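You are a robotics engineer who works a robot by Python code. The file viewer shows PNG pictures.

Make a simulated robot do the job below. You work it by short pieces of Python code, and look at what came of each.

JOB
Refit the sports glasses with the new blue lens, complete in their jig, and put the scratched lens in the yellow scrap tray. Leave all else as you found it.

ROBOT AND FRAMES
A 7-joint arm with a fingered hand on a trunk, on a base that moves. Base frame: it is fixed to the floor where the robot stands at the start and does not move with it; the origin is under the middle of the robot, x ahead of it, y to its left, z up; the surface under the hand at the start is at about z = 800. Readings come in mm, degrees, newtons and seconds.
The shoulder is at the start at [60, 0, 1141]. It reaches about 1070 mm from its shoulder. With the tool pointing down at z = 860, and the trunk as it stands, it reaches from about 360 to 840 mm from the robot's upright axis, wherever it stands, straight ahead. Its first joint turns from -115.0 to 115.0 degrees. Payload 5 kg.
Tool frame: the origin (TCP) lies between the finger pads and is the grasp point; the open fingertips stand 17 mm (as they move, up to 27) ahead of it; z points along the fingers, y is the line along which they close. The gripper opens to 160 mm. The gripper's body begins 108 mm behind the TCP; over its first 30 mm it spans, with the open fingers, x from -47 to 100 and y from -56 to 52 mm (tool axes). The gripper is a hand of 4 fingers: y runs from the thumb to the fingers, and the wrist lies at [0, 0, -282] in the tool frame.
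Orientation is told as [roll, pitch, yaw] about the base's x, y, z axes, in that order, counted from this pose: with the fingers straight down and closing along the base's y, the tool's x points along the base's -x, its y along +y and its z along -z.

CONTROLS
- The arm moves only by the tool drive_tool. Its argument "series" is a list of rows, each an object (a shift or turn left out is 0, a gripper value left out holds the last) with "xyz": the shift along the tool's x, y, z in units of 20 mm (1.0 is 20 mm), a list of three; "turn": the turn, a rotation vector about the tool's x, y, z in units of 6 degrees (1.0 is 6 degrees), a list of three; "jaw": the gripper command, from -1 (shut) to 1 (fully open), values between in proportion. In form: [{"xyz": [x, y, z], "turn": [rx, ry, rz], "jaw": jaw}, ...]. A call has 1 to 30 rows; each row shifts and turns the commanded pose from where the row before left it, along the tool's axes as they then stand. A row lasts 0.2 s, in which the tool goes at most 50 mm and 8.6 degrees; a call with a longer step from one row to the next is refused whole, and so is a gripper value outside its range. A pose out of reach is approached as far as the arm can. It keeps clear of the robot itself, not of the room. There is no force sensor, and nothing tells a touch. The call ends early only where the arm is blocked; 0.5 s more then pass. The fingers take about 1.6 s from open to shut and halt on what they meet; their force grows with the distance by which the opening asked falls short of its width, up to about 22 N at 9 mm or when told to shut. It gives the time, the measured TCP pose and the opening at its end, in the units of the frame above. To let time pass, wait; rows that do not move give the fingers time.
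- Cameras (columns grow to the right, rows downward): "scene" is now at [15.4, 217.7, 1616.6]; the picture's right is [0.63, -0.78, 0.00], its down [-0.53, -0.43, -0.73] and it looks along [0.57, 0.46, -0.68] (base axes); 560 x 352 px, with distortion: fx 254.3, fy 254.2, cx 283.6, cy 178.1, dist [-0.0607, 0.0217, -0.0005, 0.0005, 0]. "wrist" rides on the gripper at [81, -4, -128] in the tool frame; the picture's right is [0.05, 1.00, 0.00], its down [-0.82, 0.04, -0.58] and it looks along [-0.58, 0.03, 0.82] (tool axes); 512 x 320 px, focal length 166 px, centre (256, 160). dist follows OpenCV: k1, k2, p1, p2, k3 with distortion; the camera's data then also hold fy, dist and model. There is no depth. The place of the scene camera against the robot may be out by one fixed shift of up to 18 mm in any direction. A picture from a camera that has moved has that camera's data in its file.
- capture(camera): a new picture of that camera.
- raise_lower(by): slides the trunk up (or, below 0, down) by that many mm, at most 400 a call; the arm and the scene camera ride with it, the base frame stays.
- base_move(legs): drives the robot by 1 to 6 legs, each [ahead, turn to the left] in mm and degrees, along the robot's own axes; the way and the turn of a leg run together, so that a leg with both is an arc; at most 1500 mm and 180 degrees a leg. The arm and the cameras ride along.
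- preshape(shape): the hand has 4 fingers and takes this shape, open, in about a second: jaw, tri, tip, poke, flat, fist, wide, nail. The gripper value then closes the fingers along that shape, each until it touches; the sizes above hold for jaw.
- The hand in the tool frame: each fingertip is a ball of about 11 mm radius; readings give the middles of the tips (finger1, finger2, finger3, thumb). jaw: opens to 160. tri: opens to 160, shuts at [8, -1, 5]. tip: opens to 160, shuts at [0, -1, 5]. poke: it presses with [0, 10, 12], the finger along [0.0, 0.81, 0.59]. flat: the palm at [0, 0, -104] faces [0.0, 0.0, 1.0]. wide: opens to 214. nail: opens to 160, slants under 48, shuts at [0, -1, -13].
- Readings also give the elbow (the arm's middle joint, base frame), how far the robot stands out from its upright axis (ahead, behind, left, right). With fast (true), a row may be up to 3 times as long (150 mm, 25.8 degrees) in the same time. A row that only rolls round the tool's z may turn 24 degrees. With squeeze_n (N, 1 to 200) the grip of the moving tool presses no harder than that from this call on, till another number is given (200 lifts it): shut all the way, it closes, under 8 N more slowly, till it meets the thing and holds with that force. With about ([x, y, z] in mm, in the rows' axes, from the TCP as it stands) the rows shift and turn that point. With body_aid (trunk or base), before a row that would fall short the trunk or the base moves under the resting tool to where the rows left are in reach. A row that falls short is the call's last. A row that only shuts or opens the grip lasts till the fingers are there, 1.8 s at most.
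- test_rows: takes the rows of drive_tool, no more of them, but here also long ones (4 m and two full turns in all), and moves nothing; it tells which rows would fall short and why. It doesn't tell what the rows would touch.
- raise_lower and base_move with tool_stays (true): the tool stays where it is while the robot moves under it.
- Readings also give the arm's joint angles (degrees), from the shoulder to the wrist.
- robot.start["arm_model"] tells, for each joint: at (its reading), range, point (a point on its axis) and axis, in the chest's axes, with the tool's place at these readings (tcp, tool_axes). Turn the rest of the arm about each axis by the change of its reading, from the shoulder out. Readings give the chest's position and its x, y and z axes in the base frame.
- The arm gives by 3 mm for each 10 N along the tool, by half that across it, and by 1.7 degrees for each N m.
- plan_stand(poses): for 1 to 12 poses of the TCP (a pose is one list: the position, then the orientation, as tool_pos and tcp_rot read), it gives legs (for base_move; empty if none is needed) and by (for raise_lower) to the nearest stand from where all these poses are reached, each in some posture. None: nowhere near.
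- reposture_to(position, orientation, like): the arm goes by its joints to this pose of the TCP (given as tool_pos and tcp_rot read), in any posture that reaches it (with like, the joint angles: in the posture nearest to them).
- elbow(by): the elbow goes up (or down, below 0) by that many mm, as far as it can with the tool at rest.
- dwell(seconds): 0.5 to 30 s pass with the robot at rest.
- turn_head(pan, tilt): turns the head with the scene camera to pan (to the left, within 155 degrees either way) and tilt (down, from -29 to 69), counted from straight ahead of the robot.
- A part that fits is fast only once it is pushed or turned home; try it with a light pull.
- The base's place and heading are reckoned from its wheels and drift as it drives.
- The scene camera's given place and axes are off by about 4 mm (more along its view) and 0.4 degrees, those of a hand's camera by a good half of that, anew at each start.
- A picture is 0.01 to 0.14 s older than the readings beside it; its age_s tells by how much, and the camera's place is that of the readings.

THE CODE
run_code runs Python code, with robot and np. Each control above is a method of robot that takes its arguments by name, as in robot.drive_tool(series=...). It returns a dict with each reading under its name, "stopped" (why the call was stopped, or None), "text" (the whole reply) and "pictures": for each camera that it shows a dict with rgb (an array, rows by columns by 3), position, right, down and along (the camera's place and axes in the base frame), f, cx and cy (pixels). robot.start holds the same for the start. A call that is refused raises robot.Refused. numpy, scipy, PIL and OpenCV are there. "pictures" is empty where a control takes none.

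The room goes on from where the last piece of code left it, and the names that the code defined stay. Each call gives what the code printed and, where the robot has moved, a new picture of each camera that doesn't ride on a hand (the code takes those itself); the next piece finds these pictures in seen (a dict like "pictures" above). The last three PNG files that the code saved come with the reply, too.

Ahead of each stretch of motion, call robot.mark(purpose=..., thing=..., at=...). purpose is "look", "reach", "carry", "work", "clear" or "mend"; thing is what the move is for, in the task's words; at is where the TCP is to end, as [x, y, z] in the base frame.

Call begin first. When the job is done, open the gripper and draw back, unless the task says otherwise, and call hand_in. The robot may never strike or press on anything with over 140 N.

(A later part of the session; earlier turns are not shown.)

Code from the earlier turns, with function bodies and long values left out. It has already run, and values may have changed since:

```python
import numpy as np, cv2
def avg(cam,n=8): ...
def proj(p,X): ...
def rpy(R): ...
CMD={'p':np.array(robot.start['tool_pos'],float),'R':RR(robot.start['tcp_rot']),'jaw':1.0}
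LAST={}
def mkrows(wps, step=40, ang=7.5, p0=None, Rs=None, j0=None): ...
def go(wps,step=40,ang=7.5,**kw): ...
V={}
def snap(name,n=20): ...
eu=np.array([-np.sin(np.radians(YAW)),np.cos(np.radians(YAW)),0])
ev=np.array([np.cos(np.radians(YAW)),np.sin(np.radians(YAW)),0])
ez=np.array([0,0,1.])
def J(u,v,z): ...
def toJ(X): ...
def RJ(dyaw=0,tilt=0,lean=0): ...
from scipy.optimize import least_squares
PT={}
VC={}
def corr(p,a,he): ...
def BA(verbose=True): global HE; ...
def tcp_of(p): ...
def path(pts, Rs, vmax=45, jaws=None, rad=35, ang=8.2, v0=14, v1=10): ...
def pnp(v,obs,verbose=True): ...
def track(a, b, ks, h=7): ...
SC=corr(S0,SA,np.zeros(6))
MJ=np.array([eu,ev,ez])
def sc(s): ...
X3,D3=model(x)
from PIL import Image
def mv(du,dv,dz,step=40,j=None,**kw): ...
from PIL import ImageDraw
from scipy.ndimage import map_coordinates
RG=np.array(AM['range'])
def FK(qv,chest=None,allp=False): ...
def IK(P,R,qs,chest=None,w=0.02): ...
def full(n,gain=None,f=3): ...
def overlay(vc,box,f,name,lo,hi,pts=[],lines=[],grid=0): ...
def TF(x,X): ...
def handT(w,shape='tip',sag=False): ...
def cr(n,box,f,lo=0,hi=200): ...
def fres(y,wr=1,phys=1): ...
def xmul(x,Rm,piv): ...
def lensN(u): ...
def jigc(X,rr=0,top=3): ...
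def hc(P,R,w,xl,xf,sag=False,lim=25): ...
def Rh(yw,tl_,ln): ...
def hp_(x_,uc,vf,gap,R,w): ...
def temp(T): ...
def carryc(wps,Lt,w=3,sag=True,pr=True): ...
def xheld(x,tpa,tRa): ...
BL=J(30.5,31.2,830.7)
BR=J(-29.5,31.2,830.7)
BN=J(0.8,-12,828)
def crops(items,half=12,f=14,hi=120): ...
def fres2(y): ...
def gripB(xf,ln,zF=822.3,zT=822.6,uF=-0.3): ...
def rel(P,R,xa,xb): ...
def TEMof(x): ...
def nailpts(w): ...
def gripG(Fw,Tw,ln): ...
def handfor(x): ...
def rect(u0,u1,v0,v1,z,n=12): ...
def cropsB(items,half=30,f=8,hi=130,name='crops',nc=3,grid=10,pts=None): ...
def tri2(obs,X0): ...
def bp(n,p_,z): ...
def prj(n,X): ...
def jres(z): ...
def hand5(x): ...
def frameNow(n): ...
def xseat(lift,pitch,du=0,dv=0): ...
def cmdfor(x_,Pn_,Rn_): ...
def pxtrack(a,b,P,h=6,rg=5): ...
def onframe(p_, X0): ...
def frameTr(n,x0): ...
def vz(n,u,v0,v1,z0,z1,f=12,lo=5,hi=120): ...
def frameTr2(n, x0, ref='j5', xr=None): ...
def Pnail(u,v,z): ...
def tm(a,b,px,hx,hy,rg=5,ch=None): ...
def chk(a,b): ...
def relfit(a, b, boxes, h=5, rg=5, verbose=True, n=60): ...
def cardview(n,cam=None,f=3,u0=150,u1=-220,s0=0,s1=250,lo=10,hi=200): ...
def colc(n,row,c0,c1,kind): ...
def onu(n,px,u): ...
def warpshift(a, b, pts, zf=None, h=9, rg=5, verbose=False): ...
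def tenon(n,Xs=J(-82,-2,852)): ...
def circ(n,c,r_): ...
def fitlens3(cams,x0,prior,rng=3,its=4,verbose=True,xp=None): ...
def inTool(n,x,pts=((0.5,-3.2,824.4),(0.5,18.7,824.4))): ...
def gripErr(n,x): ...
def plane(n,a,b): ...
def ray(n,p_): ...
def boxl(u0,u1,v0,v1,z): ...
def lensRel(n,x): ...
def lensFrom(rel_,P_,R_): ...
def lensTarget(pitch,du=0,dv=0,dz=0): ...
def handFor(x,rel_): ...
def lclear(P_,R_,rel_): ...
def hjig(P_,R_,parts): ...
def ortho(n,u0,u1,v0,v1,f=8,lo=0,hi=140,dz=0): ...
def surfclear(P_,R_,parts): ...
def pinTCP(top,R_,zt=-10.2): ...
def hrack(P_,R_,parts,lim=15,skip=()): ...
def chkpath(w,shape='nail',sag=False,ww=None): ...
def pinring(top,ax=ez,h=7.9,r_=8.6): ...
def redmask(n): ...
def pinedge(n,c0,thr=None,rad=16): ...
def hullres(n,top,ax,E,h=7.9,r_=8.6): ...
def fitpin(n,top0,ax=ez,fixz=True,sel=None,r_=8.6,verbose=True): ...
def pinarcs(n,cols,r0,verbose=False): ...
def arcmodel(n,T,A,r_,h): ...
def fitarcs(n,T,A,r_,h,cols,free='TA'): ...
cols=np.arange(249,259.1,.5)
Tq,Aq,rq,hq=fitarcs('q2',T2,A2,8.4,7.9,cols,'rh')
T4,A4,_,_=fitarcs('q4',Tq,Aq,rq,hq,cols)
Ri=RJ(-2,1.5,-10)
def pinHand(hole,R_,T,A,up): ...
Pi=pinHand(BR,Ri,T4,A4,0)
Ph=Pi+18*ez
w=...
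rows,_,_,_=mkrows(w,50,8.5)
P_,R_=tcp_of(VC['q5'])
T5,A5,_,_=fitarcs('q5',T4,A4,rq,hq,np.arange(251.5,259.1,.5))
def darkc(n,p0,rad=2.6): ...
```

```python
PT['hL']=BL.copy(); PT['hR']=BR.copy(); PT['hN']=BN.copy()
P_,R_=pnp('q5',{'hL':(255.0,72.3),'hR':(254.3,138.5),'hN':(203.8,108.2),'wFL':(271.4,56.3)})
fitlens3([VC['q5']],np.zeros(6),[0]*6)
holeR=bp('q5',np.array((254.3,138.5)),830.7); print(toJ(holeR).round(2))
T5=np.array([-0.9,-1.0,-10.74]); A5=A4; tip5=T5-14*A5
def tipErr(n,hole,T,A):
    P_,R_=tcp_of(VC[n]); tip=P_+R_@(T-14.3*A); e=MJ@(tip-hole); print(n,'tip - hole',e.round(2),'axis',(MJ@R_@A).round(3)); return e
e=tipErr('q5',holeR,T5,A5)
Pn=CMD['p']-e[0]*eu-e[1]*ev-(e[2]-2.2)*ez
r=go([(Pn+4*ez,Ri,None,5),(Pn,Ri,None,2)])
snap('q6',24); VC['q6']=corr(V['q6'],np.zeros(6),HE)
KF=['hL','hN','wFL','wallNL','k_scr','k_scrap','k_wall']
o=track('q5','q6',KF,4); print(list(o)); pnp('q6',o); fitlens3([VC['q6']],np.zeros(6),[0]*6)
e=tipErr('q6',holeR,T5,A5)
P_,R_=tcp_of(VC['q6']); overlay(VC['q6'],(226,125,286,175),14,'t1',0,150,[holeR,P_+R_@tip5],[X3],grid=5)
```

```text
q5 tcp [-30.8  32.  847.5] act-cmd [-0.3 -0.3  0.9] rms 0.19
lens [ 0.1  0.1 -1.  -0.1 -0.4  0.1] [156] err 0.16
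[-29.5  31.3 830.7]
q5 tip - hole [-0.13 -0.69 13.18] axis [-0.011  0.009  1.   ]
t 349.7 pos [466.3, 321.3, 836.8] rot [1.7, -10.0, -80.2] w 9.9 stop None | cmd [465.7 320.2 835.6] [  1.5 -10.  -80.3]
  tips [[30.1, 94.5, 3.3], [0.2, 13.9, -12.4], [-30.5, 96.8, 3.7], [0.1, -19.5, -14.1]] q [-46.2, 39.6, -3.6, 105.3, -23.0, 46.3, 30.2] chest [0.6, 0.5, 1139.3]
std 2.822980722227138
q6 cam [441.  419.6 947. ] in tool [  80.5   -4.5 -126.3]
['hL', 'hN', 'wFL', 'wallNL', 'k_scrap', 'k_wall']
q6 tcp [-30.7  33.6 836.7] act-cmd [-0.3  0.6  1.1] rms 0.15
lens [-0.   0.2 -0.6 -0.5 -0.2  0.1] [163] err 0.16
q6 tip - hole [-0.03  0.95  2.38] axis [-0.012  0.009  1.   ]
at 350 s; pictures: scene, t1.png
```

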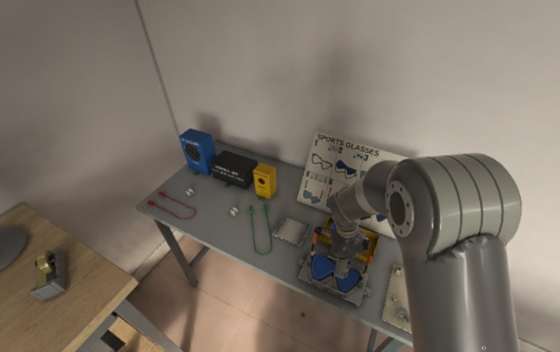

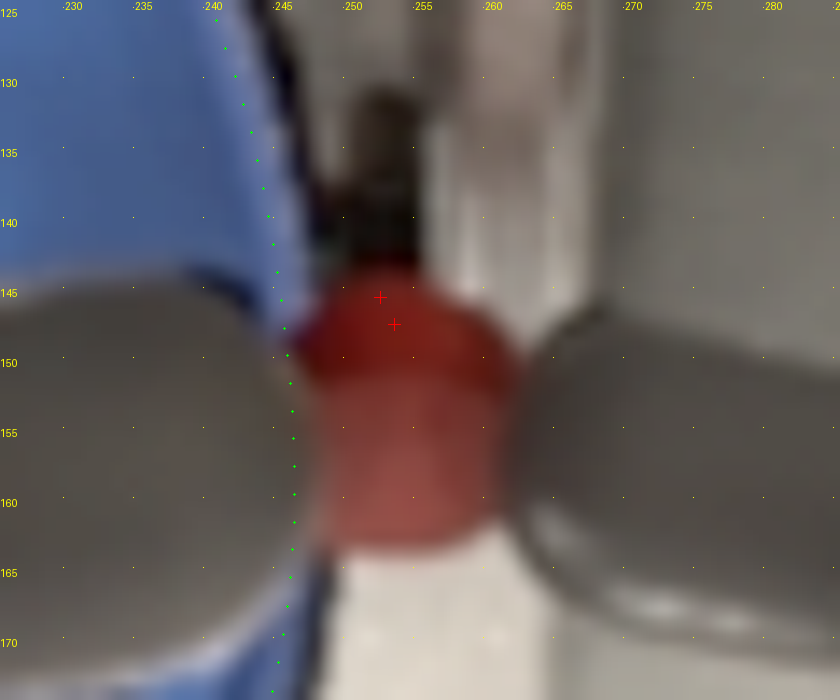

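```python
p=CMD['p'].copy()
r=go([(p-0.7*ev-1.2*ez,Ri,None,2),(p-0.7*ev-6*ez,Ri,None,1.3)])
snap('q7',24); VC['q7']=corr(V['q7'],np.zeros(6),HE)
o=track('q6','q7',KF,4); print(list(o)); pnp('q7',o); fitlens3([VC['q7']],np.zeros(6),[0]*6)
e=tipErr('q7',holeR,T5,A5)
for nm,px,hx,hy in (('pin mid',(254.5,152),4,3),('pin far',(254.5,163),3,3),('thumb',(238,160),7,8),('finger',(268,158),7,8)): print(nm,tm('q6','q7',px,hx,hy,2))
Is=[]
for n in ('q6','q7'):
    I=cr(n,(226,128,286,177),12,0,150); ImageDraw.Draw(I).text((5,5),n,fill=(255,0,0)); Is.append(I)
I=Image.new('RGB',(Is[0].width*2,Is[0].height)); [I.paste(a,(i*a.width,0)) for i,a in enumerate(Is)]; I.save('/tmp/crops.png')
```

```text
t 350.9 pos [464.8, 320.3, 831.1] rot [1.8, -9.9, -80.2] w 9.9 stop None | cmd [465.  320.1 829.6] [  1.5 -10.  -80.3]
  tips [[30.1, 94.5, 3.3], [0.2, 13.9, -12.4], [-30.5, 96.8, 3.7], [0.1, -19.5, -14.1]] q [-46.2, 40.3, -3.6, 105.2, -22.9, 45.7, 30.5] chest [0.6, 0.4, 1139.3]
std 3.0980748844717856
q7 cam [441.2 420.7 942.7] in tool [  82.2   -2.2 -127.8]
['hL', 'hN', 'wFL', 'wallNL', 'k_scrap', 'k_wall']
q7 tcp [-30.   33.1 831.4] act-cmd [0.3 0.8 1.8] rms 0.32
lens [-0.3  0.5 -0.8 -0.8 -0.1  0.1] [165] err 0.18
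q7 tip - hole [ 0.64  0.39 -2.87] axis [-0.01   0.008  1.   ]
pin mid (array([ 0.   , -0.125]), 0.984)
pin far (array([0.5, 0. ]), 0.998)
thumb (array([-0.125,  0.125]), 0.995)
finger (array([-0.125,  0.   ]), 0.994)
at 351 s; pictures: scene, crops.png
```

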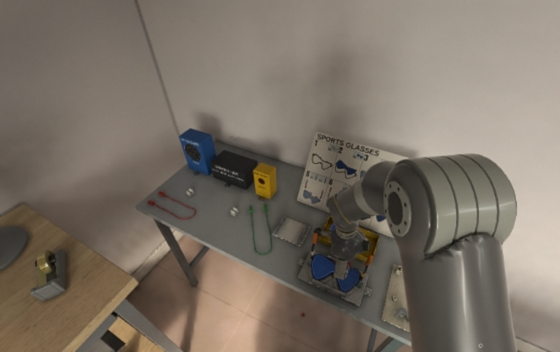

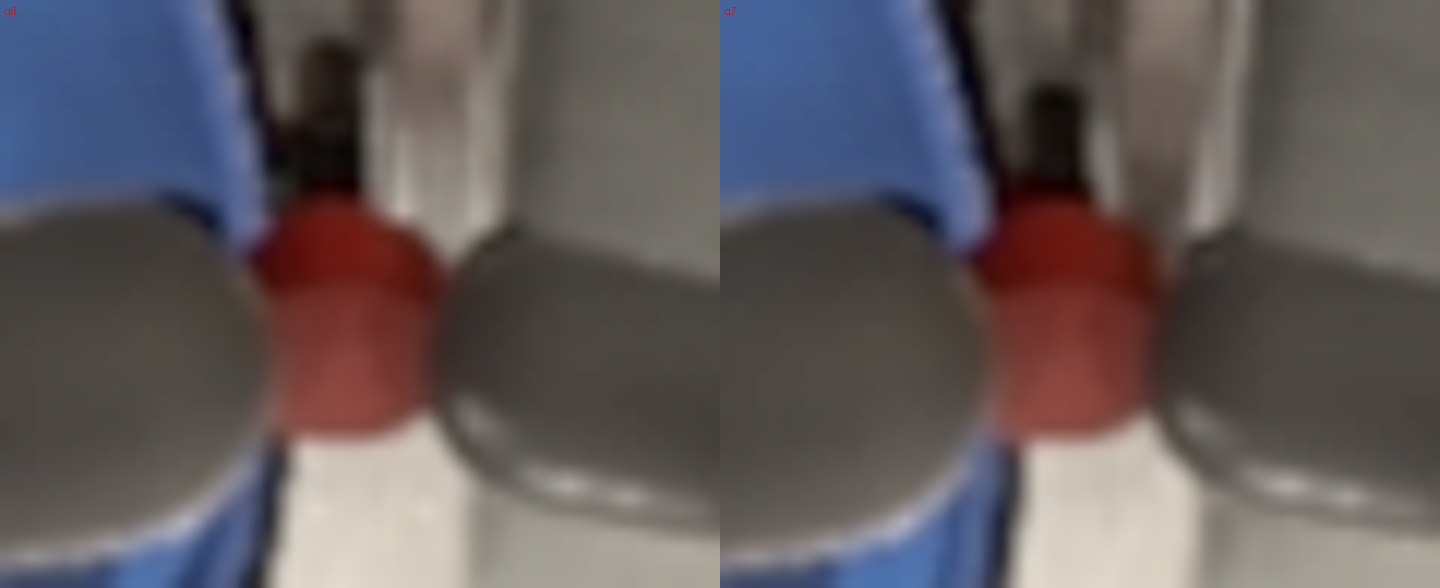

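```python
robot.mark(purpose="work",thing="red pin, pressed home in the right hole",at=[float(a) for a in CMD['p']-8*ez])
p=CMD['p'].copy()
r=go([(p-0.3*eu-8*ez,Ri,None,1.4)],squeeze_n=200)
snap('q8',24); VC['q8']=corr(V['q8'],np.zeros(6),HE)
o=track('q7','q8',KF,4); print(list(o)); pnp('q8',o); fitlens3([VC['q8']],np.zeros(6),[0]*6)
e=tipErr('q8',holeR,T5,A5)
for nm,px,hx,hy in (('pin mid',(254.5,152),4,3),('pin far',(254.5,163),3,3),('thumb',(238,160),7,8),('finger',(268,158),7,8)): print(nm,tm('q7','q8',px,hx,hy,3))
V['sq8']=avg('scene',16)
Is=[]
for n in ('q7','q8'):
    I=cr(n,(226,128,286,177),12,0,150); ImageDraw.Draw(I).text((5,5),n,fill=(255,0,0)); Is.append(I)
I=Image.new('RGB',(Is[0].width*2,Is[0].height)); [I.paste(a,(i*a.width,0)) for i,a in enumerate(Is)]; I.save('/tmp/crops.png')
```

```text
t 352.3 pos [465.7, 322.0, 828.3] rot [1.9, -10.0, -80.4] w 10.0 stop None | cmd [465.1 319.8 821.6] [  1.5 -10.  -80.3]
  tips [[30.1, 94.5, 3.3], [0.2, 13.9, -12.4], [-30.8, 94.1, 4.2], [-0.2, -18.1, -14.1]] q [-46.3, 40.7, -3.6, 105.2, -22.8, 45.1, 30.9] chest [-1.0, 0.2, 1141.8]
std 3.3497726918913195
q8 cam [441.3 420.4 939.6] in tool [  80.2   -3.4 -127.3]
['hL', 'hN', 'wFL', 'wallNL', 'k_scr', 'k_scrap', 'k_wall']
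q8 tcp [-29.4  33.1 828.8] act-cmd [1.2 0.8 7.2] rms 0.25
lens [ 0.3  0.5 -0.2 -0.1 -0.1 -0. ] [166] err 0.2
q8 tip - hole [ 1.26  0.39 -5.47] axis [-0.013  0.003  1.   ]
pin mid (array([0.  , 0.25]), 0.983)
pin far (array([-0.125,  0.625]), 0.996)
thumb (array([-0.125,  0.875]), 0.993)
finger (array([-0.125,  0.   ]), 0.992)
std 0.7514763313415985
at 352 s; pictures: scene, crops.png
```

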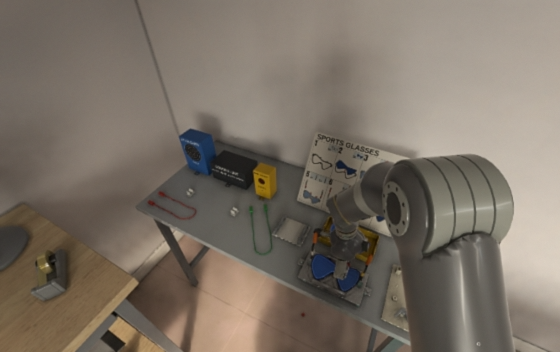

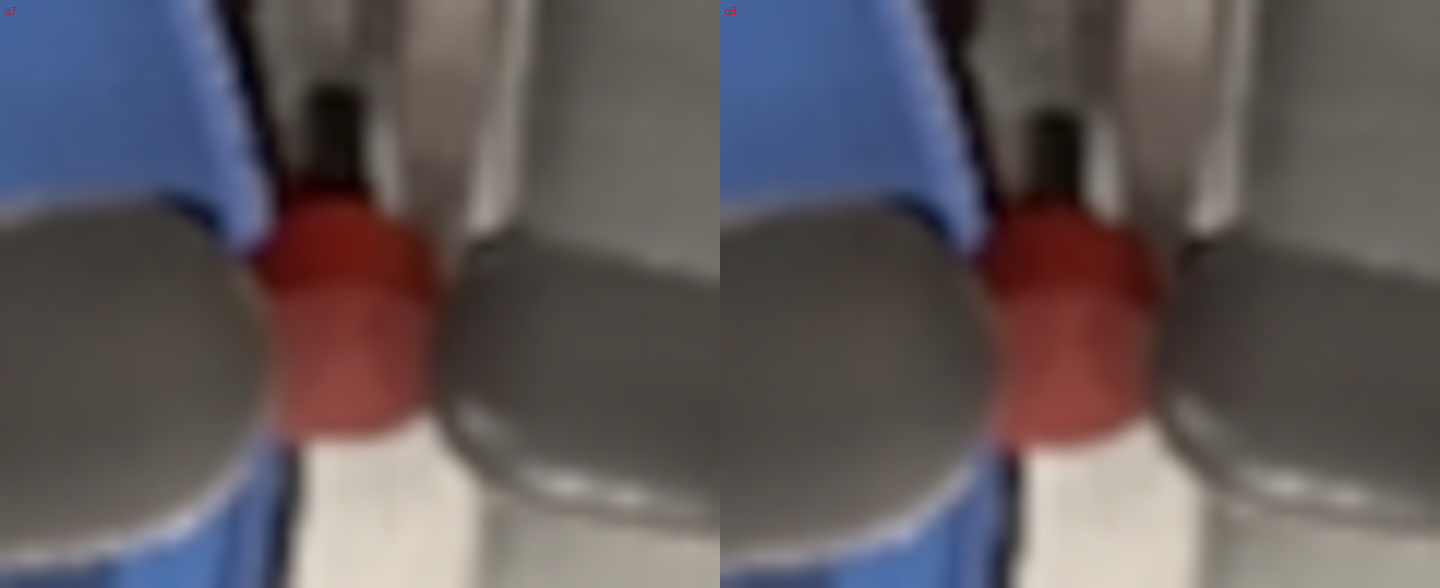

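```python
robot.mark(purpose="work",thing="red pin, light pull to check",at=[float(a) for a in CMD['p']+9*ez])
p=CMD['p'].copy()
r=go([(p+5*ez,Ri,None,2.5),(p+9*ez,Ri,None,1.4)])
snap('q9',24); VC['q9']=corr(V['q9'],np.zeros(6),HE)
KS2=['wFL','wallNL','k_scr','k_scrap','k_wall','rackNL','rectL']
o=track('q7','q9',KS2,4); print(list(o)); pnp('q9',o); x9=fitlens3([VC['q9']],np.zeros(6),[0]*6)
o=track('q7','q8',KS2,4); pnp('q8',o); x8=fitlens3([VC['q8']],np.zeros(6),[0]*6)
print('boss R moved',(MJ@(TF(x9,BR)[0]-TF(x8,BR)[0])).round(1),'boss L',(MJ@(TF(x9,BL)[0]-TF(x8,BL)[0])).round(1))
e=tipErr('q9',holeR,T5,A5)
for nm,px,hx,hy in (('pin mid',(254.5,152),4,3),('pin far',(254.5,163),3,3),('thumb',(238,160),7,8),('pillar top',(253.5,138),3,3),('lens dip',(243,122),4,8),('lens end',(236,186),8,5),('wall end',(263,150),3,6)): print(nm,tm('q8','q9',px,hx,hy,4))
V['sq9']=avg('scene',16)
for nm,X in (('left sleeve',J(82,-2,965)),('right sleeve',J(-82,-2,965)),('rim R',J(-76,-2,840)),('rim far R',J(-60,22,835)),('lobe R',J(-46,-54,829)),('rim L',J(76,-2,840)),('static',J(-110,0,805))):
    p_=proj(SC,X)[0]; print(nm,tm('sq8','sq9',p_,4,4,3))
Is=[]
for n in ('q8','q9'):
    I=cr(n,(206,108,296,207),8,0,150); ImageDraw.Draw(I).text((5,5),n,fill=(255,0,0)); Is.append(I)
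I=Image.new('RGB',(Is[0].width*2,Is[0].height)); [I.paste(a,(i*a.width,0)) for i,a in enumerate(Is)]; I.save('/tmp/crops.png')
```

```text
t 353.4 pos [466.1, 322.2, 830.2] rot [1.7, -10.0, -80.4] w 8.3 stop None | cmd [465.1 319.8 830.6] [  1.5 -10.  -80.3]
  tips [[30.1, 94.5, 3.3], [-0.6, 14.1, -10.4], [-30.8, 94.1, 4.2], [-0.2, -17.7, -13.8]] q [-46.3, 40.3, -3.6, 105.3, -22.9, 45.5, 30.6] chest [0.0, 0.7, 1140.3]
std 2.593650132146515
q9 cam [439.8 421.5 943.6] in tool [  81.    -5.5 -129.7]
['wFL', 'wallNL', 'k_scr', 'k_scrap', 'k_wall', 'rackNL']
q9 tcp [-30.1  33.1 829.8] act-cmd [ 0.6  0.8 -0.8] rms 0.13
lens [-0.6  0.6 -0.2 -0.4 -0.2  0.1] [165] err 0.2
q8 tcp [-29.4  33.  828.8] act-cmd [1.3 0.7 7.2] rms 0.2
lens [ 0.3  0.5 -0.2 -0.1 -0.2 -0. ] [166] err 0.21
boss R moved [-0.8  0.1  0.2] boss L [-0.8 -0.   0.2]
q9 tip - hole [ 0.62  0.37 -4.46] axis [-0.011  0.007  1.   ]
pin mid (array([ 0.125, -0.5  ]), 0.99)
pin far (array([ 0.125, -0.75 ]), 0.998)
thumb (array([ 0.125, -0.5  ]), 0.995)
pillar top (array([ 0.125, -1.375]), 0.983)
lens dip (array([ 0.125, -0.625]), 0.994)
lens end (array([ 0.  , -0.75]), 0.994)
wall end (array([ 0.  , -0.25]), 0.973)
std 0.7520661750623867
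left sleeve (array([0.   , 0.125]), 0.984)
right sleeve (array([0.25 , 0.125]), 0.978)
rim R (array([ 0.25 , -0.125]), 0.966)
rim far R (array([ 0.25 , -0.125]), 0.968)
lobe R (array([0.375, 0.125]), 0.982)
rim L (array([0.125, 0.25 ]), 0.963)
static (array([0.125, 0.   ]), 0.937)
at 354 s; pictures: scene, crops.png
```

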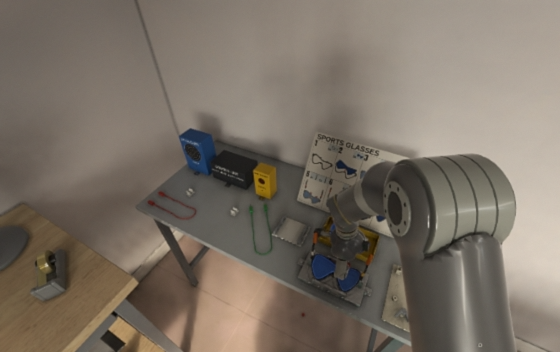

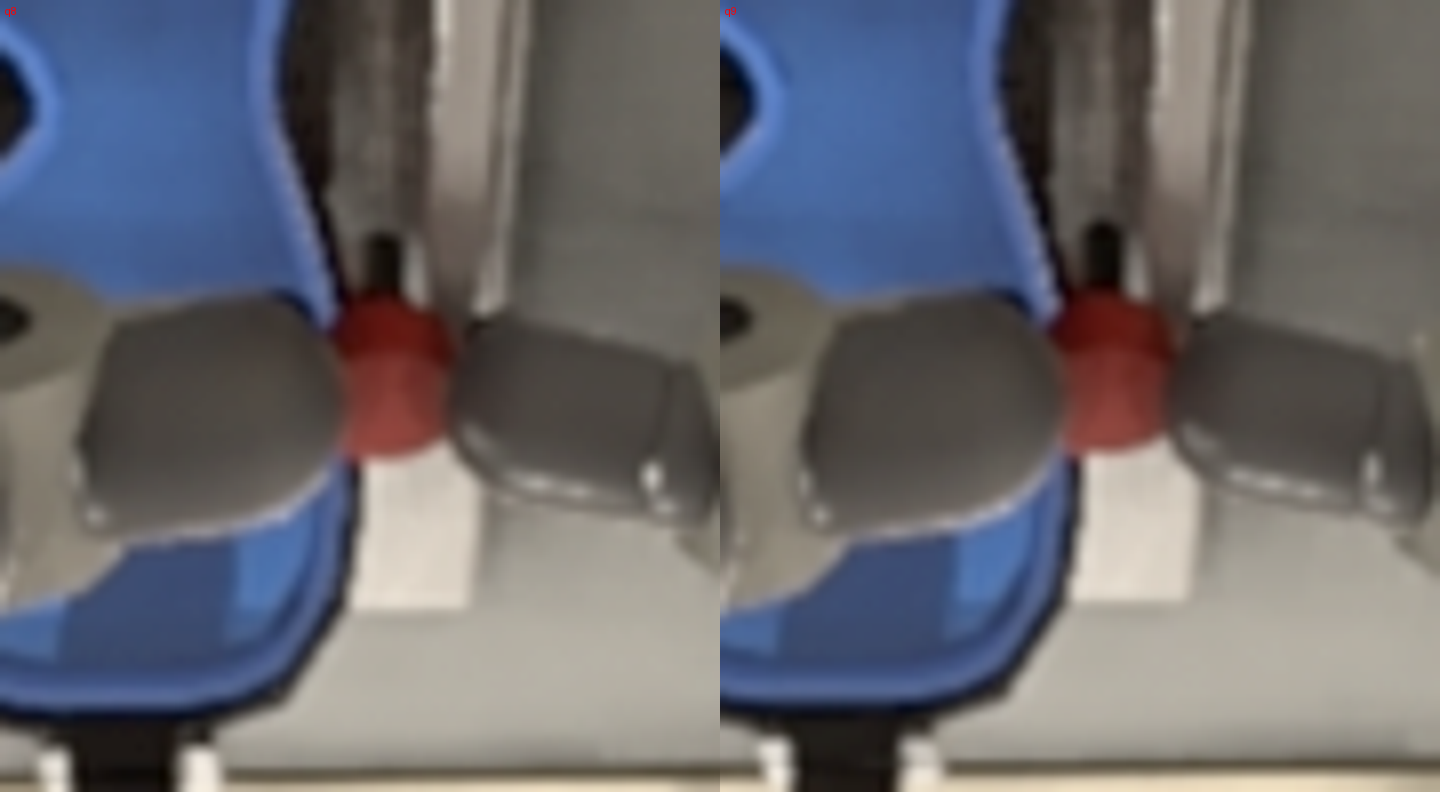

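```python
r=mv(0,0,2.6,step=1.3)
snap('q10',24); VC['q10']=corr(V['q10'],np.zeros(6),HE)
o=track('q7','q10',KS2,4); print(list(o)); pnp('q10',o); x10=fitlens3([VC['q10']],np.zeros(6),[0]*6)
print('boss R moved',(MJ@(TF(x10,BR)[0]-TF(x9,BR)[0])).round(1),'boss L',(MJ@(TF(x10,BL)[0]-TF(x9,BL)[0])).round(1))
e=tipErr('q10',holeR,T5,A5)
for nm,px,hx,hy in (('pin mid',(254.5,152),4,3),('pin far',(254.5,163),3,3),('thumb',(238,160),7,8),('pillar top',(253.5,137),3,3),('lens dip',(243,122),4,8),('lens end',(236,186),8,5),('plate corner',(264,183),4,4)): print(nm,tm('q9','q10',px,hx,hy,4))
V['sq10']=avg('scene',16)
for nm,X in (('left sleeve',J(82,-2,965)),('right sleeve',J(-82,-2,965)),('rim R',J(-76,-2,840)),('rim far R',J(-60,22,835)),('lobe R',J(-46,-54,829)),('rim L',J(76,-2,840)),('static',J(-110,0,805))):
    p_=proj(SC,X)[0]; print(nm,tm('sq9','sq10',p_,4,4,3))
Is=[]
for n in ('q9','q10'):
    I=cr(n,(206,108,296,207),8,0,150); ImageDraw.Draw(I).text((5,5),n,fill=(255,0,0)); Is.append(I)
I=Image.new('RGB',(Is[0].width*2,Is[0].height)); [I.paste(a,(i*a.width,0)) for i,a in enumerate(Is)]; I.save('/tmp/crops.png')
```

```text
t 354.2 pos [467.1, 319.6, 834.1] rot [1.8, -10.0, -80.2] w 8.0 stop None | cmd [465.1 319.8 833.2] [  1.5 -10.  -80.3]
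  tips [[30.1, 94.5, 3.3], [-0.6, 14.1, -10.4], [-30.8, 94.1, 4.2], [-0.2, -17.7, -13.8]] q [-46.2, 40.0, -3.6, 105.3, -23.0, 45.8, 30.4] chest [-0.1, 0.8, 1140.3]
std 3.9686885570294304
q10 cam [439.8 419.8 945. ] in tool [  82.6   -5.8 -127.4]
['wFL', 'wallNL', 'k_scr', 'k_scrap', 'k_wall', 'rackNL']
q10 tcp [-30.4  33.2 832.5] act-cmd [ 0.2  0.9 -0.7] rms 0.12
lens [-1.   0.6  1.4 -0.3 -1.8  0.1] [166] err 0.17
boss R moved [-0.4  0.1  2.4] boss L [-0.5  0.1  0.7]
q10 tip - hole [ 0.24  0.48 -1.77] axis [-0.011  0.007  1.   ]
pin mid (array([0.   , 0.125]), 0.958)
pin far (array([0., 0.]), 0.999)
thumb (array([ 0.   , -0.125]), 0.994)
pillar top (array([-0.25 , -2.375]), 0.936)
lens dip (array([ 0.  , -0.75]), 0.992)
lens end (array([0.   , 0.125]), 0.946)
plate corner (array([ 0., -2.]), 0.996)
std 0.7515213604099491
left sleeve (array([-0.75, -1.  ]), 0.94)
right sleeve (array([-0.5  , -0.125]), 0.813)
rim R (array([0.125, 0.   ]), 0.966)
rim far R (array([ 0.375, -0.25 ]), 0.959)
lobe R (array([ 0.125, -0.125]), 0.947)
rim L (array([0., 0.]), 0.995)
static (array([0., 0.]), 0.982)
at 354 s; pictures: scene, crops.png
```

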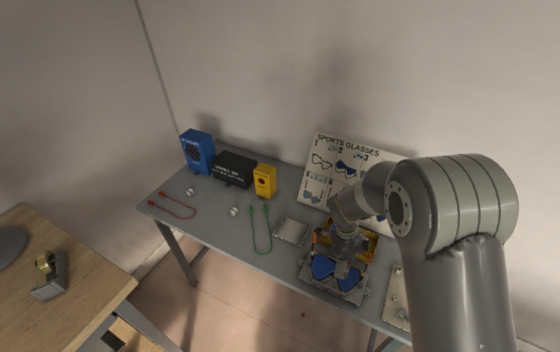

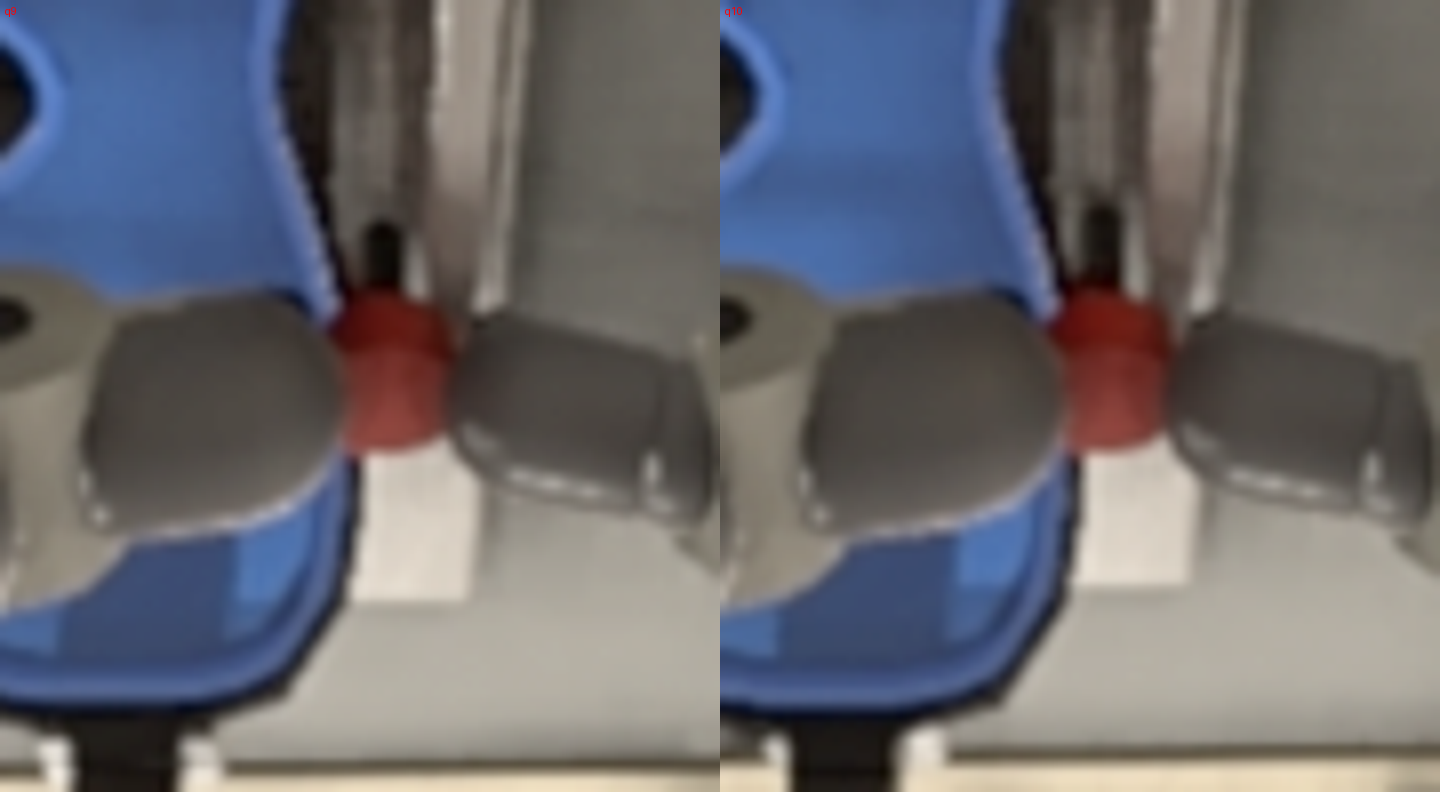

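```python
robot.mark(purpose="clear",thing="red pin in the right hole",at=[float(a) for a in CMD['p']+12*ez])
p=CMD['p'].copy()
r=go([(p-5.6*ez,Ri,None,1.9),(p-5.6*ez,Ri,15/80-1),(p-5.0*ez,Ri,20/80-1),(p-3.5*ez,Ri,25/80-1),(p+12*ez,Ri,28/80-1,6)])
snap('q11',24); VC['q11']=corr(V['q11'],np.zeros(6),HE)
o=track('q5','q11',KS2,4); print(list(o)); pnp('q11',o); x11=fitlens3([VC['q11']],np.zeros(6),[0]*6)
tq=fitpin('q11',BR+8.3*ez)
overlay(VC['q11'],(216,115,296,180),12,'t1',0,150,[BR+8.3*ez],pinring(BR+8.3*ez,h=8.3,r_=8.1),grid=5)
S=avg('scene',20); V['sq11']=S; SS=sc(S); VC['sq11']=SS
Image.fromarray((np.clip(S['rgb']/200,0,1)**0.7*255).astype('uint8')).resize((1680,1056),Image.LANCZOS).save('/tmp/scene.png')
def bps(px,z):
    s=least_squares(lambda y:proj(SS,np.array([y[0],y[1],z]))[0]-px,[400,400]); return np.r_[s.x,z]
for nm,px,z in (('wood corner',(137,281),750),('wood corner2',(22,203),750),('wood edge',(62,351),750),('bench FL',(136,208),797),('leg foot',(196,285),0),('pin',(303,314),5)):
    X=bps(np.array(px),z); print(nm,X.round(0),toJ(X).round(0))
print(LAST['text'])
```

```text
t 357.1 pos [465.1, 320.7, 847.6] rot [1.6, -10.1, -80.2] w 27.7 stop None | cmd [465.1 319.8 845.2] [  1.5 -10.  -80.3]
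  tips [[30.6, 122.2, -11.6], [-0.1, 25.2, -12.2], [-30.3, 123.5, -14.8], [-0.3, -26.2, -13.3]] q [-46.2, 38.6, -3.5, 105.4, -23.2, 47.4, 29.7] chest [0.0, 0.7, 1140.3]
std 3.1336613063756356
q11 cam [440.  422.1 957.8] in tool [  83.3   -3.9 -126.9]
['wFL', 'wallNL', 'k_scrap', 'k_wall', 'rackNL']
q11 tcp [-29.9  33.1 845.6] act-cmd [0.8 0.8 0.4] rms 0.1
lens [-0.7  0.7 -0.7 -0.6 -0.2  0. ] [165] err 0.15
q11 pin top [-29.3  31.3 839. ] r 8.17 in tool [ 1.6 -2.1  6.4] err 0.34
std 0.7591111447792649
wood corner [-12. 874. 750.] [ 610. -319.  750.]
wood corner2 [-176. 1651.  750.] [1405. -318.  750.]
wood edge [-265.  844.  750.] [ 634. -573.  750.]
bench FL [ 150. 1146.  797.] [ 843. -104.  797.]
leg foot [ 205. 1114.    0.] [800. -57.   0.]
pin [500. 472.   5.] [111.  98.   5.]
t: 357.1
tool_pos: [465.1, 320.7, 847.6]
tcp_rot: [1.6, -10.1, -80.2]
width: 27.7
shape: nail
fingertips: [[30.6, 122.2, -11.6], [-0.1, 25.2, -12.2], [-30.3, 123.5, -14.8], [-0.3, -26.2, -13.3]]
joint angles: [-46.2, 38.6, -3.5, 105.4, -23.2, 47.4, 29.7]
elbow: [249.5, 195.7, 1417.8]
joints allow a turn about the tool's z of: [230.0, -230.0]
trunk travel left (down, up): [-750.0, 240.0]
robot x, y, heading: [-2.6, -1.5, 0.0]
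stands out: [609.0, 302.0, 450.0, 345.0]
chest position: [0.0, 0.7, 1140.3]
chest axes: [[1.0, 0.0, -0.0001], [0.0, 1.0, -0.0003], [0.0001, 0.0003, 1.0]]
head pan, tilt: [39.0, 43.0]
at 357 s; pictures: scene, t1.png, scene.png
```

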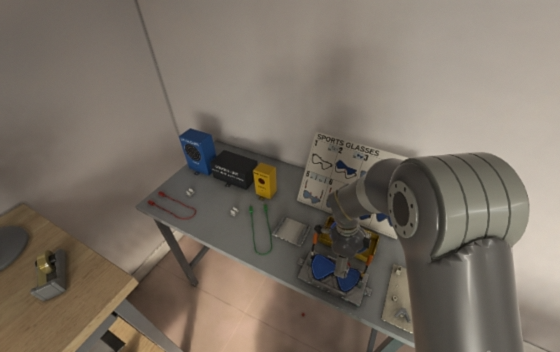

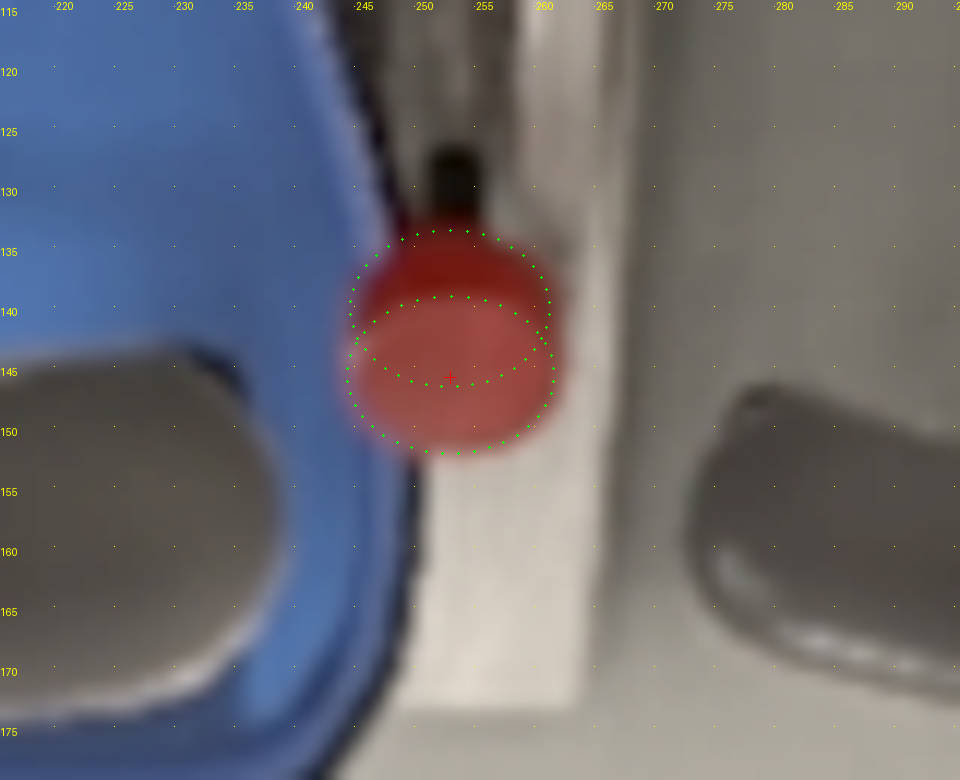

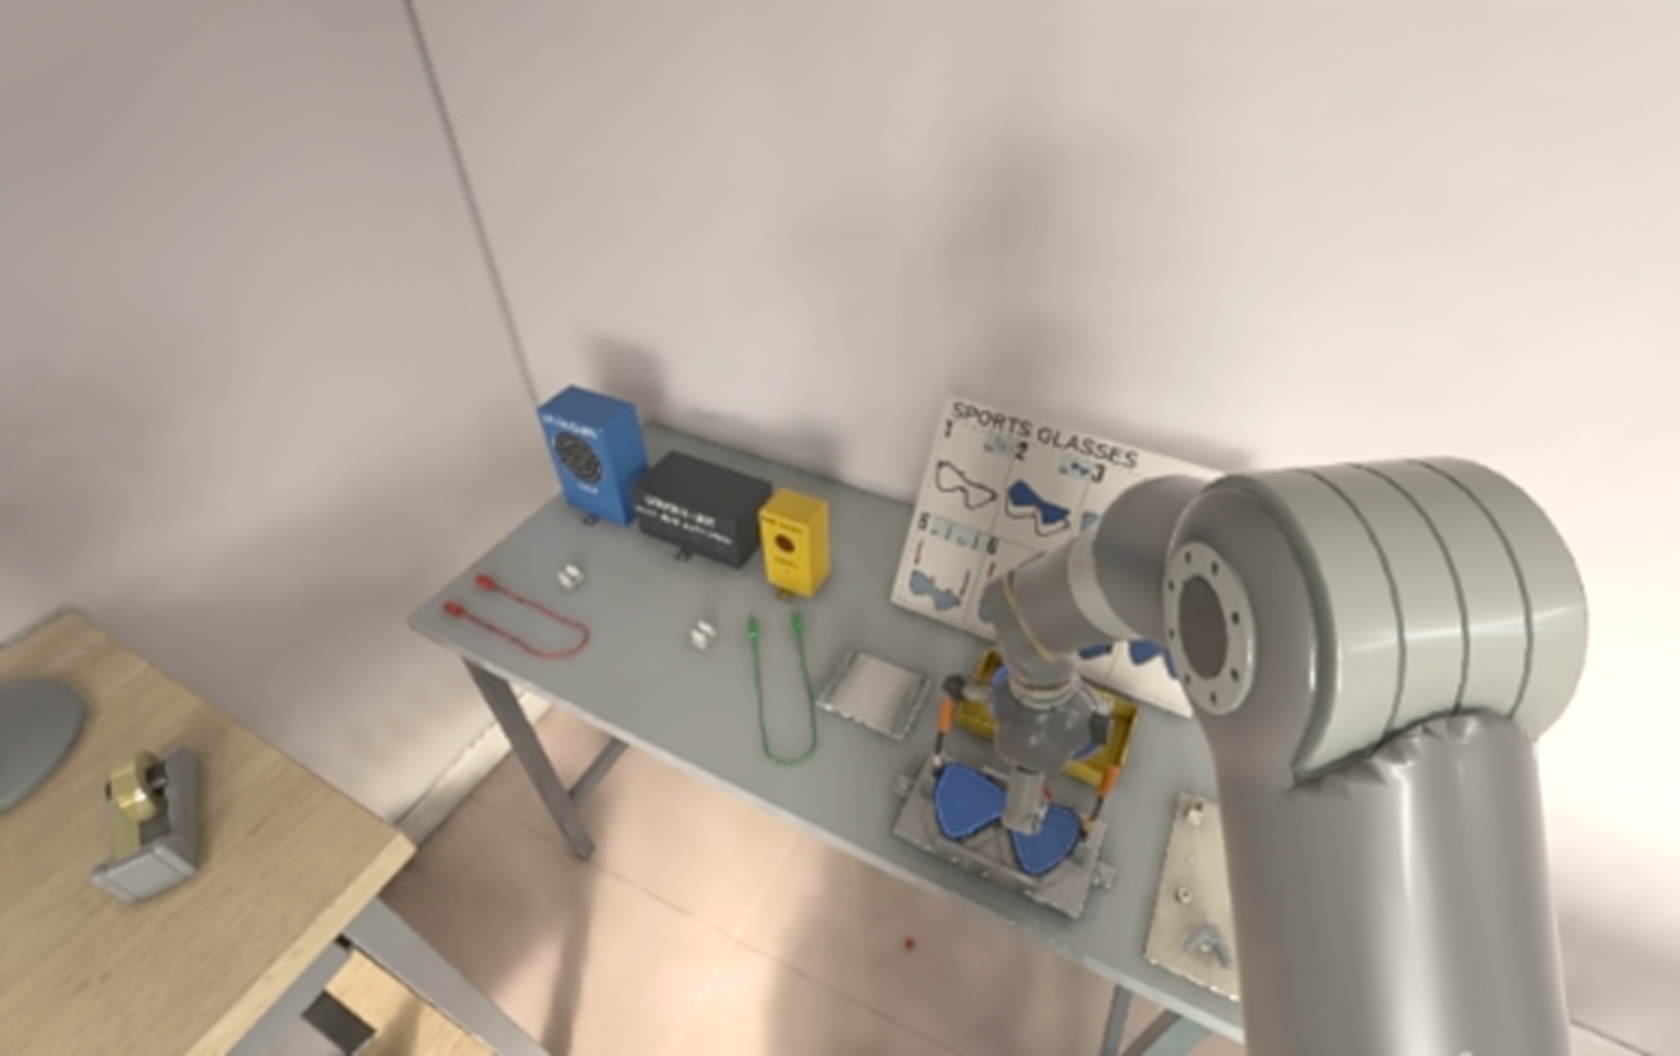

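```python
print(robot.start['arm_model'])
R0_=RJ(0,0,0)
w=path([J(-2,30,900),J(0,-175,900),J(200,-290,900)],[(0.14,R0_)],vmax=45,jaws=[(0.5,34/80-1),(1,34/80-1)],rad=50,v0=10,v1=12)
print(len(w)); [print(a) for a in chkpath(w)]
rows,_,_,_=mkrows(w,50,8.5); print(robot.test_rows(series=rows)['text'][:300])
print(robot.plan_stand(poses=[[500,472,5]+[float(a) for a in rpy(R0_)]])['text'])
```

```text
{'at': [-1.71, 18.34, 17.06, 112.51, -22.57, 58.57, -83.27], 'range': [[-112.0, 112.0], [-18.0, 155.0], [-147.0, 147.0], [2.0, 147.0], [-164.0, 164.0], [-164.0, 164.0], [-172.0, 172.0]], 'point': [[59.9, -0.1, -99.9], [59.9, -0.1, 0.1], [96.4, 1.0, 110.2], [217.1, 16.1, 355.4], [331.5, 58.1, 304.9], [521.1, 136.3, 133.5], [521.1, 136.3, 63.5]], 'axis': [[0.0, 0.0001, -1.0], [-0.0298, 0.9996, 0.0001], [0.3145, 0.0093, 0.9492], [-0.3069, 0.9473, 0.0924], [0.7095, 0.2924, -0.6412], [-0.1014, 0.86, -0.5001], [0.0, 0.0001, -1.0]], 'slides': [False, False, False, False, False, False, False], 'tcp': [521.1, 136.3, -148.3], 'tool_axes': [[-1.0, 0.0, 0.0], [0.0, 1.0, 0.0001], [0.0, 0.0001, -1.0]]}
14
([-26.0, 32.0, 854.0], -2, 'cam', 11.4)
([-18.0, 31.0, 869.0], -1, 'cam', 10.8)
([-6.0, 20.0, 892.0], 0, 'cam', 19.4)
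([-1.0, -23.0, 900.0], 0, 'cam', 31.8)
([-1.0, -68.0, 900.0], 0, 'f3', 32.5)
([-1.0, -113.0, 900.0], 0, 'f3', 32.9)
([5.0, -157.0, 900.0], 0, 'f1', 38.2)
([32.0, -193.0, 900.0], 0, 'f1', 51.9)
([71.0, -216.0, 900.0], 0, 'f1', 74.1)
([110.0, -238.0, 900.0], 0, 'f3', 94.7)
([149.0, -261.0, 900.0], 0, 'f3', 122.0)
([180.0, -278.0, 900.0], 0, 'f3', 149.1)
([198.0, -289.0, 900.0], 0, 'f3', 166.8)
([200.0, -290.0, 900.0], 0, 'f3', 168.5)
every row is in reach
fingertips at the last pose, as now bent (base frame): [[215.0, 533.0, 914.0], [127.0, 484.0, 913.0], [230.0, 475.0, 916.0], [77.0, 473.0, 915.0]]
legs: [[0.0, 45.0], [106.1, 0.0], [0.0, -45.0]]
by: -600.0
at 357 s; pictures: scene
```

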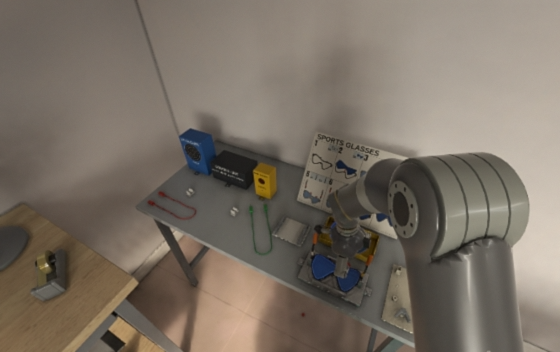

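```python
import inspect
print(len(w)); 
for x in w: print(np.round(x[0],1), np.round(rpy(x[1]),1), x[2:])
print({k:v for k,v in LAST.items() if k not in('pictures','text')})
```

```text
14
[463.7 324.3 854.1] [  1.3  -8.5 -79.9] (-0.6468415997514766, 50)
[461.5 331.8 869.1] [  0.9  -5.9 -79.3] (-0.6414723193289869, 50)
[448.2 341.1 891.5] [  0.2  -1.6 -78.3] (-0.6323445426107541, 50)
[405.  336.9 900. ] [  0.   0. -78.] (-0.6181317414923988, 50)
[360.9 328.  900. ] [  0.   0. -78.] (-0.6039189403740435, 50)
[316.7 319.  900. ] [  0.   0. -78.] (-0.5897061392556882, 50)
[272.2 315.6 900. ] [  0.   0. -78.] (-0.5754933381373328, 50)
[232.1 334.6 900. ] [  0.   0. -78.] (-0.575, 50)
[201.4 367.5 900. ] [  0.   0. -78.] (-0.575, 50)
[171.3 401.  900. ] [  0.   0. -78.] (-0.575, 50)
[141.3 434.5 900. ] [  0.   0. -78.] (-0.575, 50)
[117.5 461.  900. ] [  0.   0. -78.] (-0.575, 50)
[103.2 476.9 900. ] [  0.   0. -78.] (-0.575, 50)
[101.9 478.4 900. ] [  0.   0. -78.] (-0.575, 50)
{'stopped': None, 't': 357.1, 'tool_pos': [465.1, 320.7, 847.6], 'tcp_rot': [1.6, -10.1, -80.2], 'width': 27.7, 'shape': 'nail', 'fingertips': [[30.6, 122.2, -11.6], [-0.1, 25.2, -12.2], [-30.3, 123.5, -14.8], [-0.3, -26.2, -13.3]], 'joint angles': [-46.2, 38.6, -3.5, 105.4, -23.2, 47.4, 29.7], 'elbow': [249.5, 195.7, 1417.8], "joints allow a turn about the tool's z of": [230.0, -230.0], 'trunk travel left (down, up)': [-750.0, 240.0], 'robot x, y, heading': [-2.6, -1.5, 0.0], 'stands out': [609.0, 302.0, 450.0, 345.0], 'chest position': [0.0, 0.7, 1140.3], 'chest axes': [[1.0, 0.0, -0.0001], [0.0, 1.0, -0.0003], [0.0001, 0.0003, 1.0]], 'head pan, tilt': [39.0, 43.0]}
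at 357 s; pictures: none, as the robot has not moved
```

```python
ps=avg('scene',12)
from PIL import Image
im=Image.fromarray(np.clip(ps['rgb'],0,255).astype('uint8')).resize((1680,1056),Image.BICUBIC); im.save('/tmp/s.png')
print(ps['position'],ps['right'],ps['down'],ps['along'])
```

```text
std 0.7387389259325358
[  15.5  217.9 1616.2] [ 0.629  -0.7774  0.0001] [-0.5302 -0.429  -0.7313] [ 0.5686  0.4599 -0.682 ]
at 357 s; pictures: s.png
```

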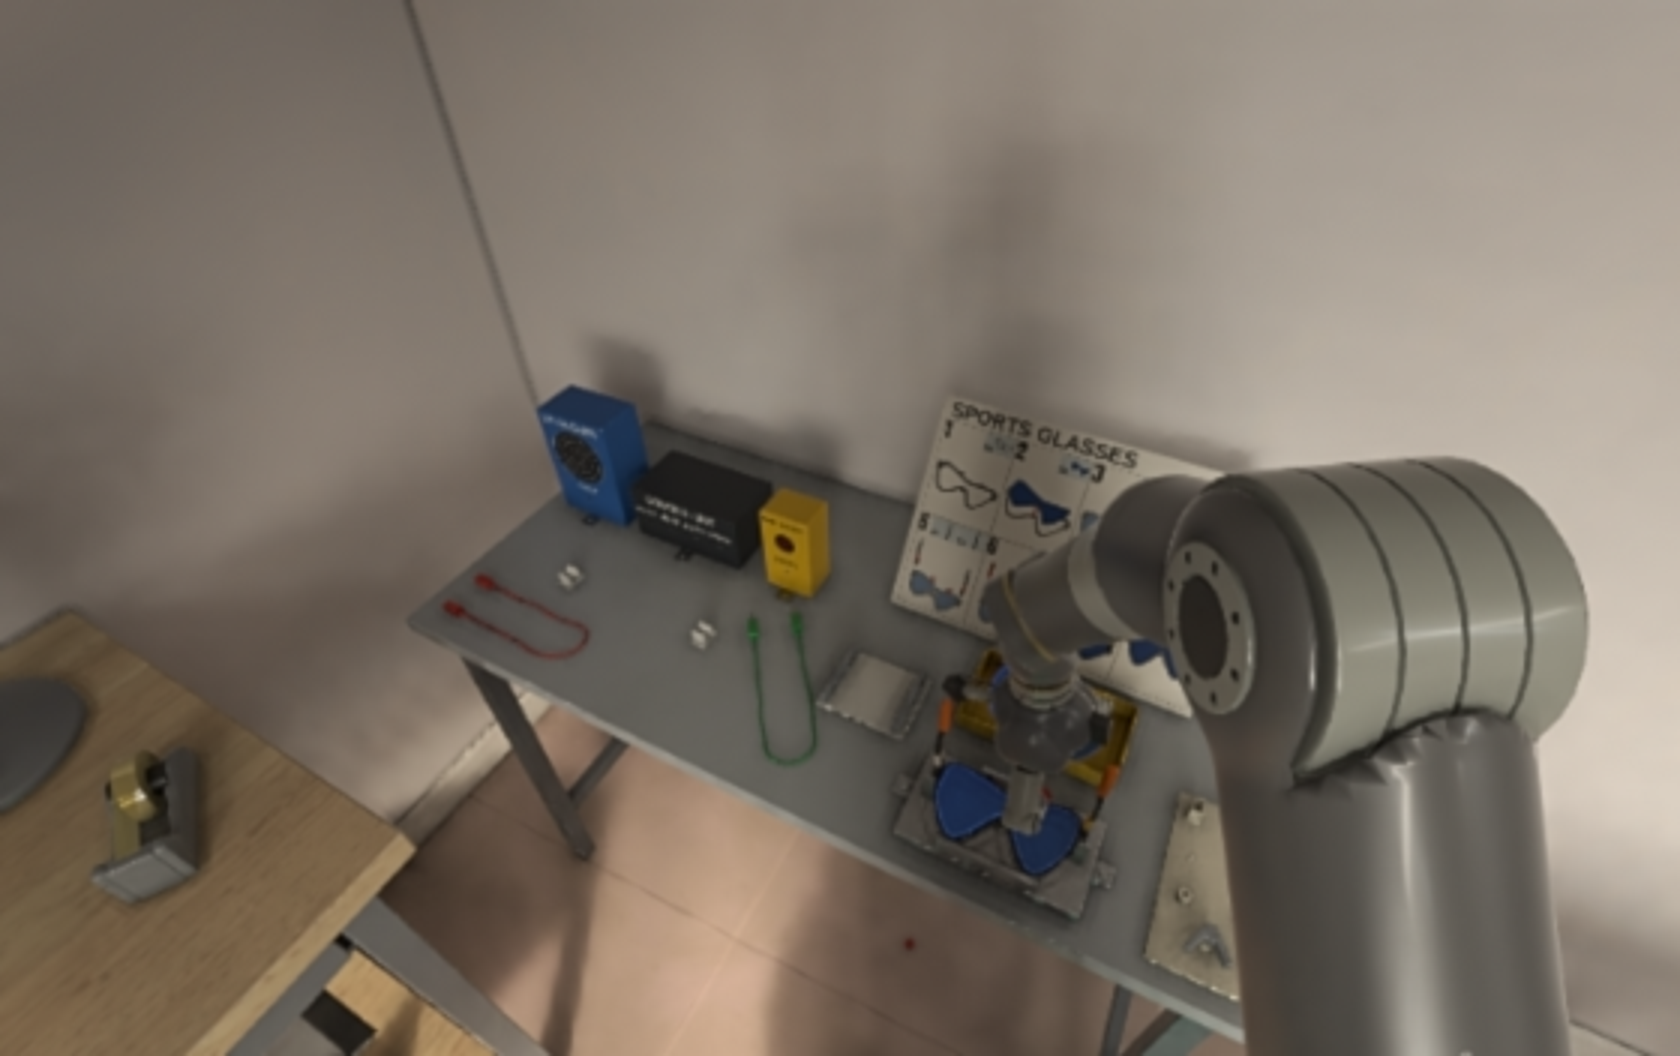

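```python
qs=np.array(LAST['joint angles'])
q_=qs.copy()
for x in w:
    q_,e=IK(x[0],x[1],q_)
print('end',q_.round(0),e)
for by in (-600,-680,-750):
    ch=np.array([0,0,1140.3+by]); qq=q_.copy()
    print('by',by)
    for P in [J(200,-290,900+by),J(170,-150,180),J(140,-20,150),J(111,98,120),J(111,98,8)]:
        qq,e=IK(P,RJ(0,0,0),qq,ch); _,_,pts=FK(qq,ch,True)
        print('  ',toJ(P).round(0),'q',qq.round(0),'e',round(e,1),'elbow',toJ(pts[3]).round(0),'wrist',toJ(pts[5]).round(0))
print(RG)
```

```text
end [-77.  27.   9. 116. -18.  44.  67.] 0.00010031499493880633
by -600
   [ 200. -290.  300.] q [-77.  27.   9. 116. -18.  44.  67.] e 0.0 elbow [ -67. -348.  868.] wrist [ 200. -290.  582.]
   [ 170. -150.  180.] q [-63.  44.   7. 109. -19.  32.  58.] e 0.0 elbow [ -26. -246.  791.] wrist [ 170. -150.  462.]
   [140. -20. 150.] q [-50.  53.   8.  96. -22.  38.  43.] e 0.0 elbow [ -50. -173.  743.] wrist [140. -20. 432.]
   [111.  98. 120.] q [-42.  64.   8.  77. -24.  47.  30.] e 0.0 elbow [ -74. -117.  677.] wrist [111.  98. 402.]
   [111.  98.   8.] q [-42.  77.   8.  68. -23.  42.  32.] e 0.0 elbow [ -59. -100.  586.] wrist [111.  98. 290.]
by -680
   [ 200. -290.  220.] q [-77.  27.   9. 116. -18.  44.  67.] e 0.0 elbow [ -67. -348.  788.] wrist [ 200. -290.  502.]
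   [ 170. -150.  180.] q [-62.  35.   8. 110. -19.  42.  52.] e 0.0 elbow [ -62. -273.  757.] wrist [ 170. -150.  462.]
   [140. -20. 150.] q [-51.  44.   8.  98. -20.  45.  39.] e 0.0 elbow [ -71. -202.  712.] wrist [140. -20. 432.]
   [111.  98. 120.] q [-42.  55.   7.  80. -22.  53.  26.] e 0.0 elbow [ -83. -140.  650.] wrist [111.  98. 402.]
   [111.  98.   8.] q [-43.  67.   6.  75. -21.  45.  29.] e 0.0 elbow [ -64. -114.  574.] wrist [111.  98. 290.]
by -750
   [ 200. -290.  150.] q [-77.  27.   9. 116. -18.  44.  67.] e 0.0 elbow [ -67. -348.  718.] wrist [ 200. -290.  432.]
   [ 170. -150.  180.] q [-63.  27.   8. 109. -19.  51.  47.] e 0.0 elbow [ -92. -300.  716.] wrist [ 170. -150.  462.]
   [140. -20. 150.] q [-52.  37.   6.  97. -19.  54.  34.] e 0.0 elbow [ -88. -230.  676.] wrist [140. -20. 432.]
   [111.  98. 120.] q [-44.  48.   5.  81. -21.  60.  22.] e 0.0 elbow [ -91. -164.  618.] wrist [111.  98. 402.]
   [111.  98.   8.] q [-44.  59.   5.  79. -19.  49.  26.] e 0.0 elbow [ -71. -133.  554.] wrist [111.  98. 290.]
[[-112.  112.]
 [ -18.  155.]
 [-147.  147.]
 [   2.  147.]
 [-164.  164.]
 [-164.  164.]
 [-172.  172.]]
at 357 s; pictures: none, as the robot has not moved
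```

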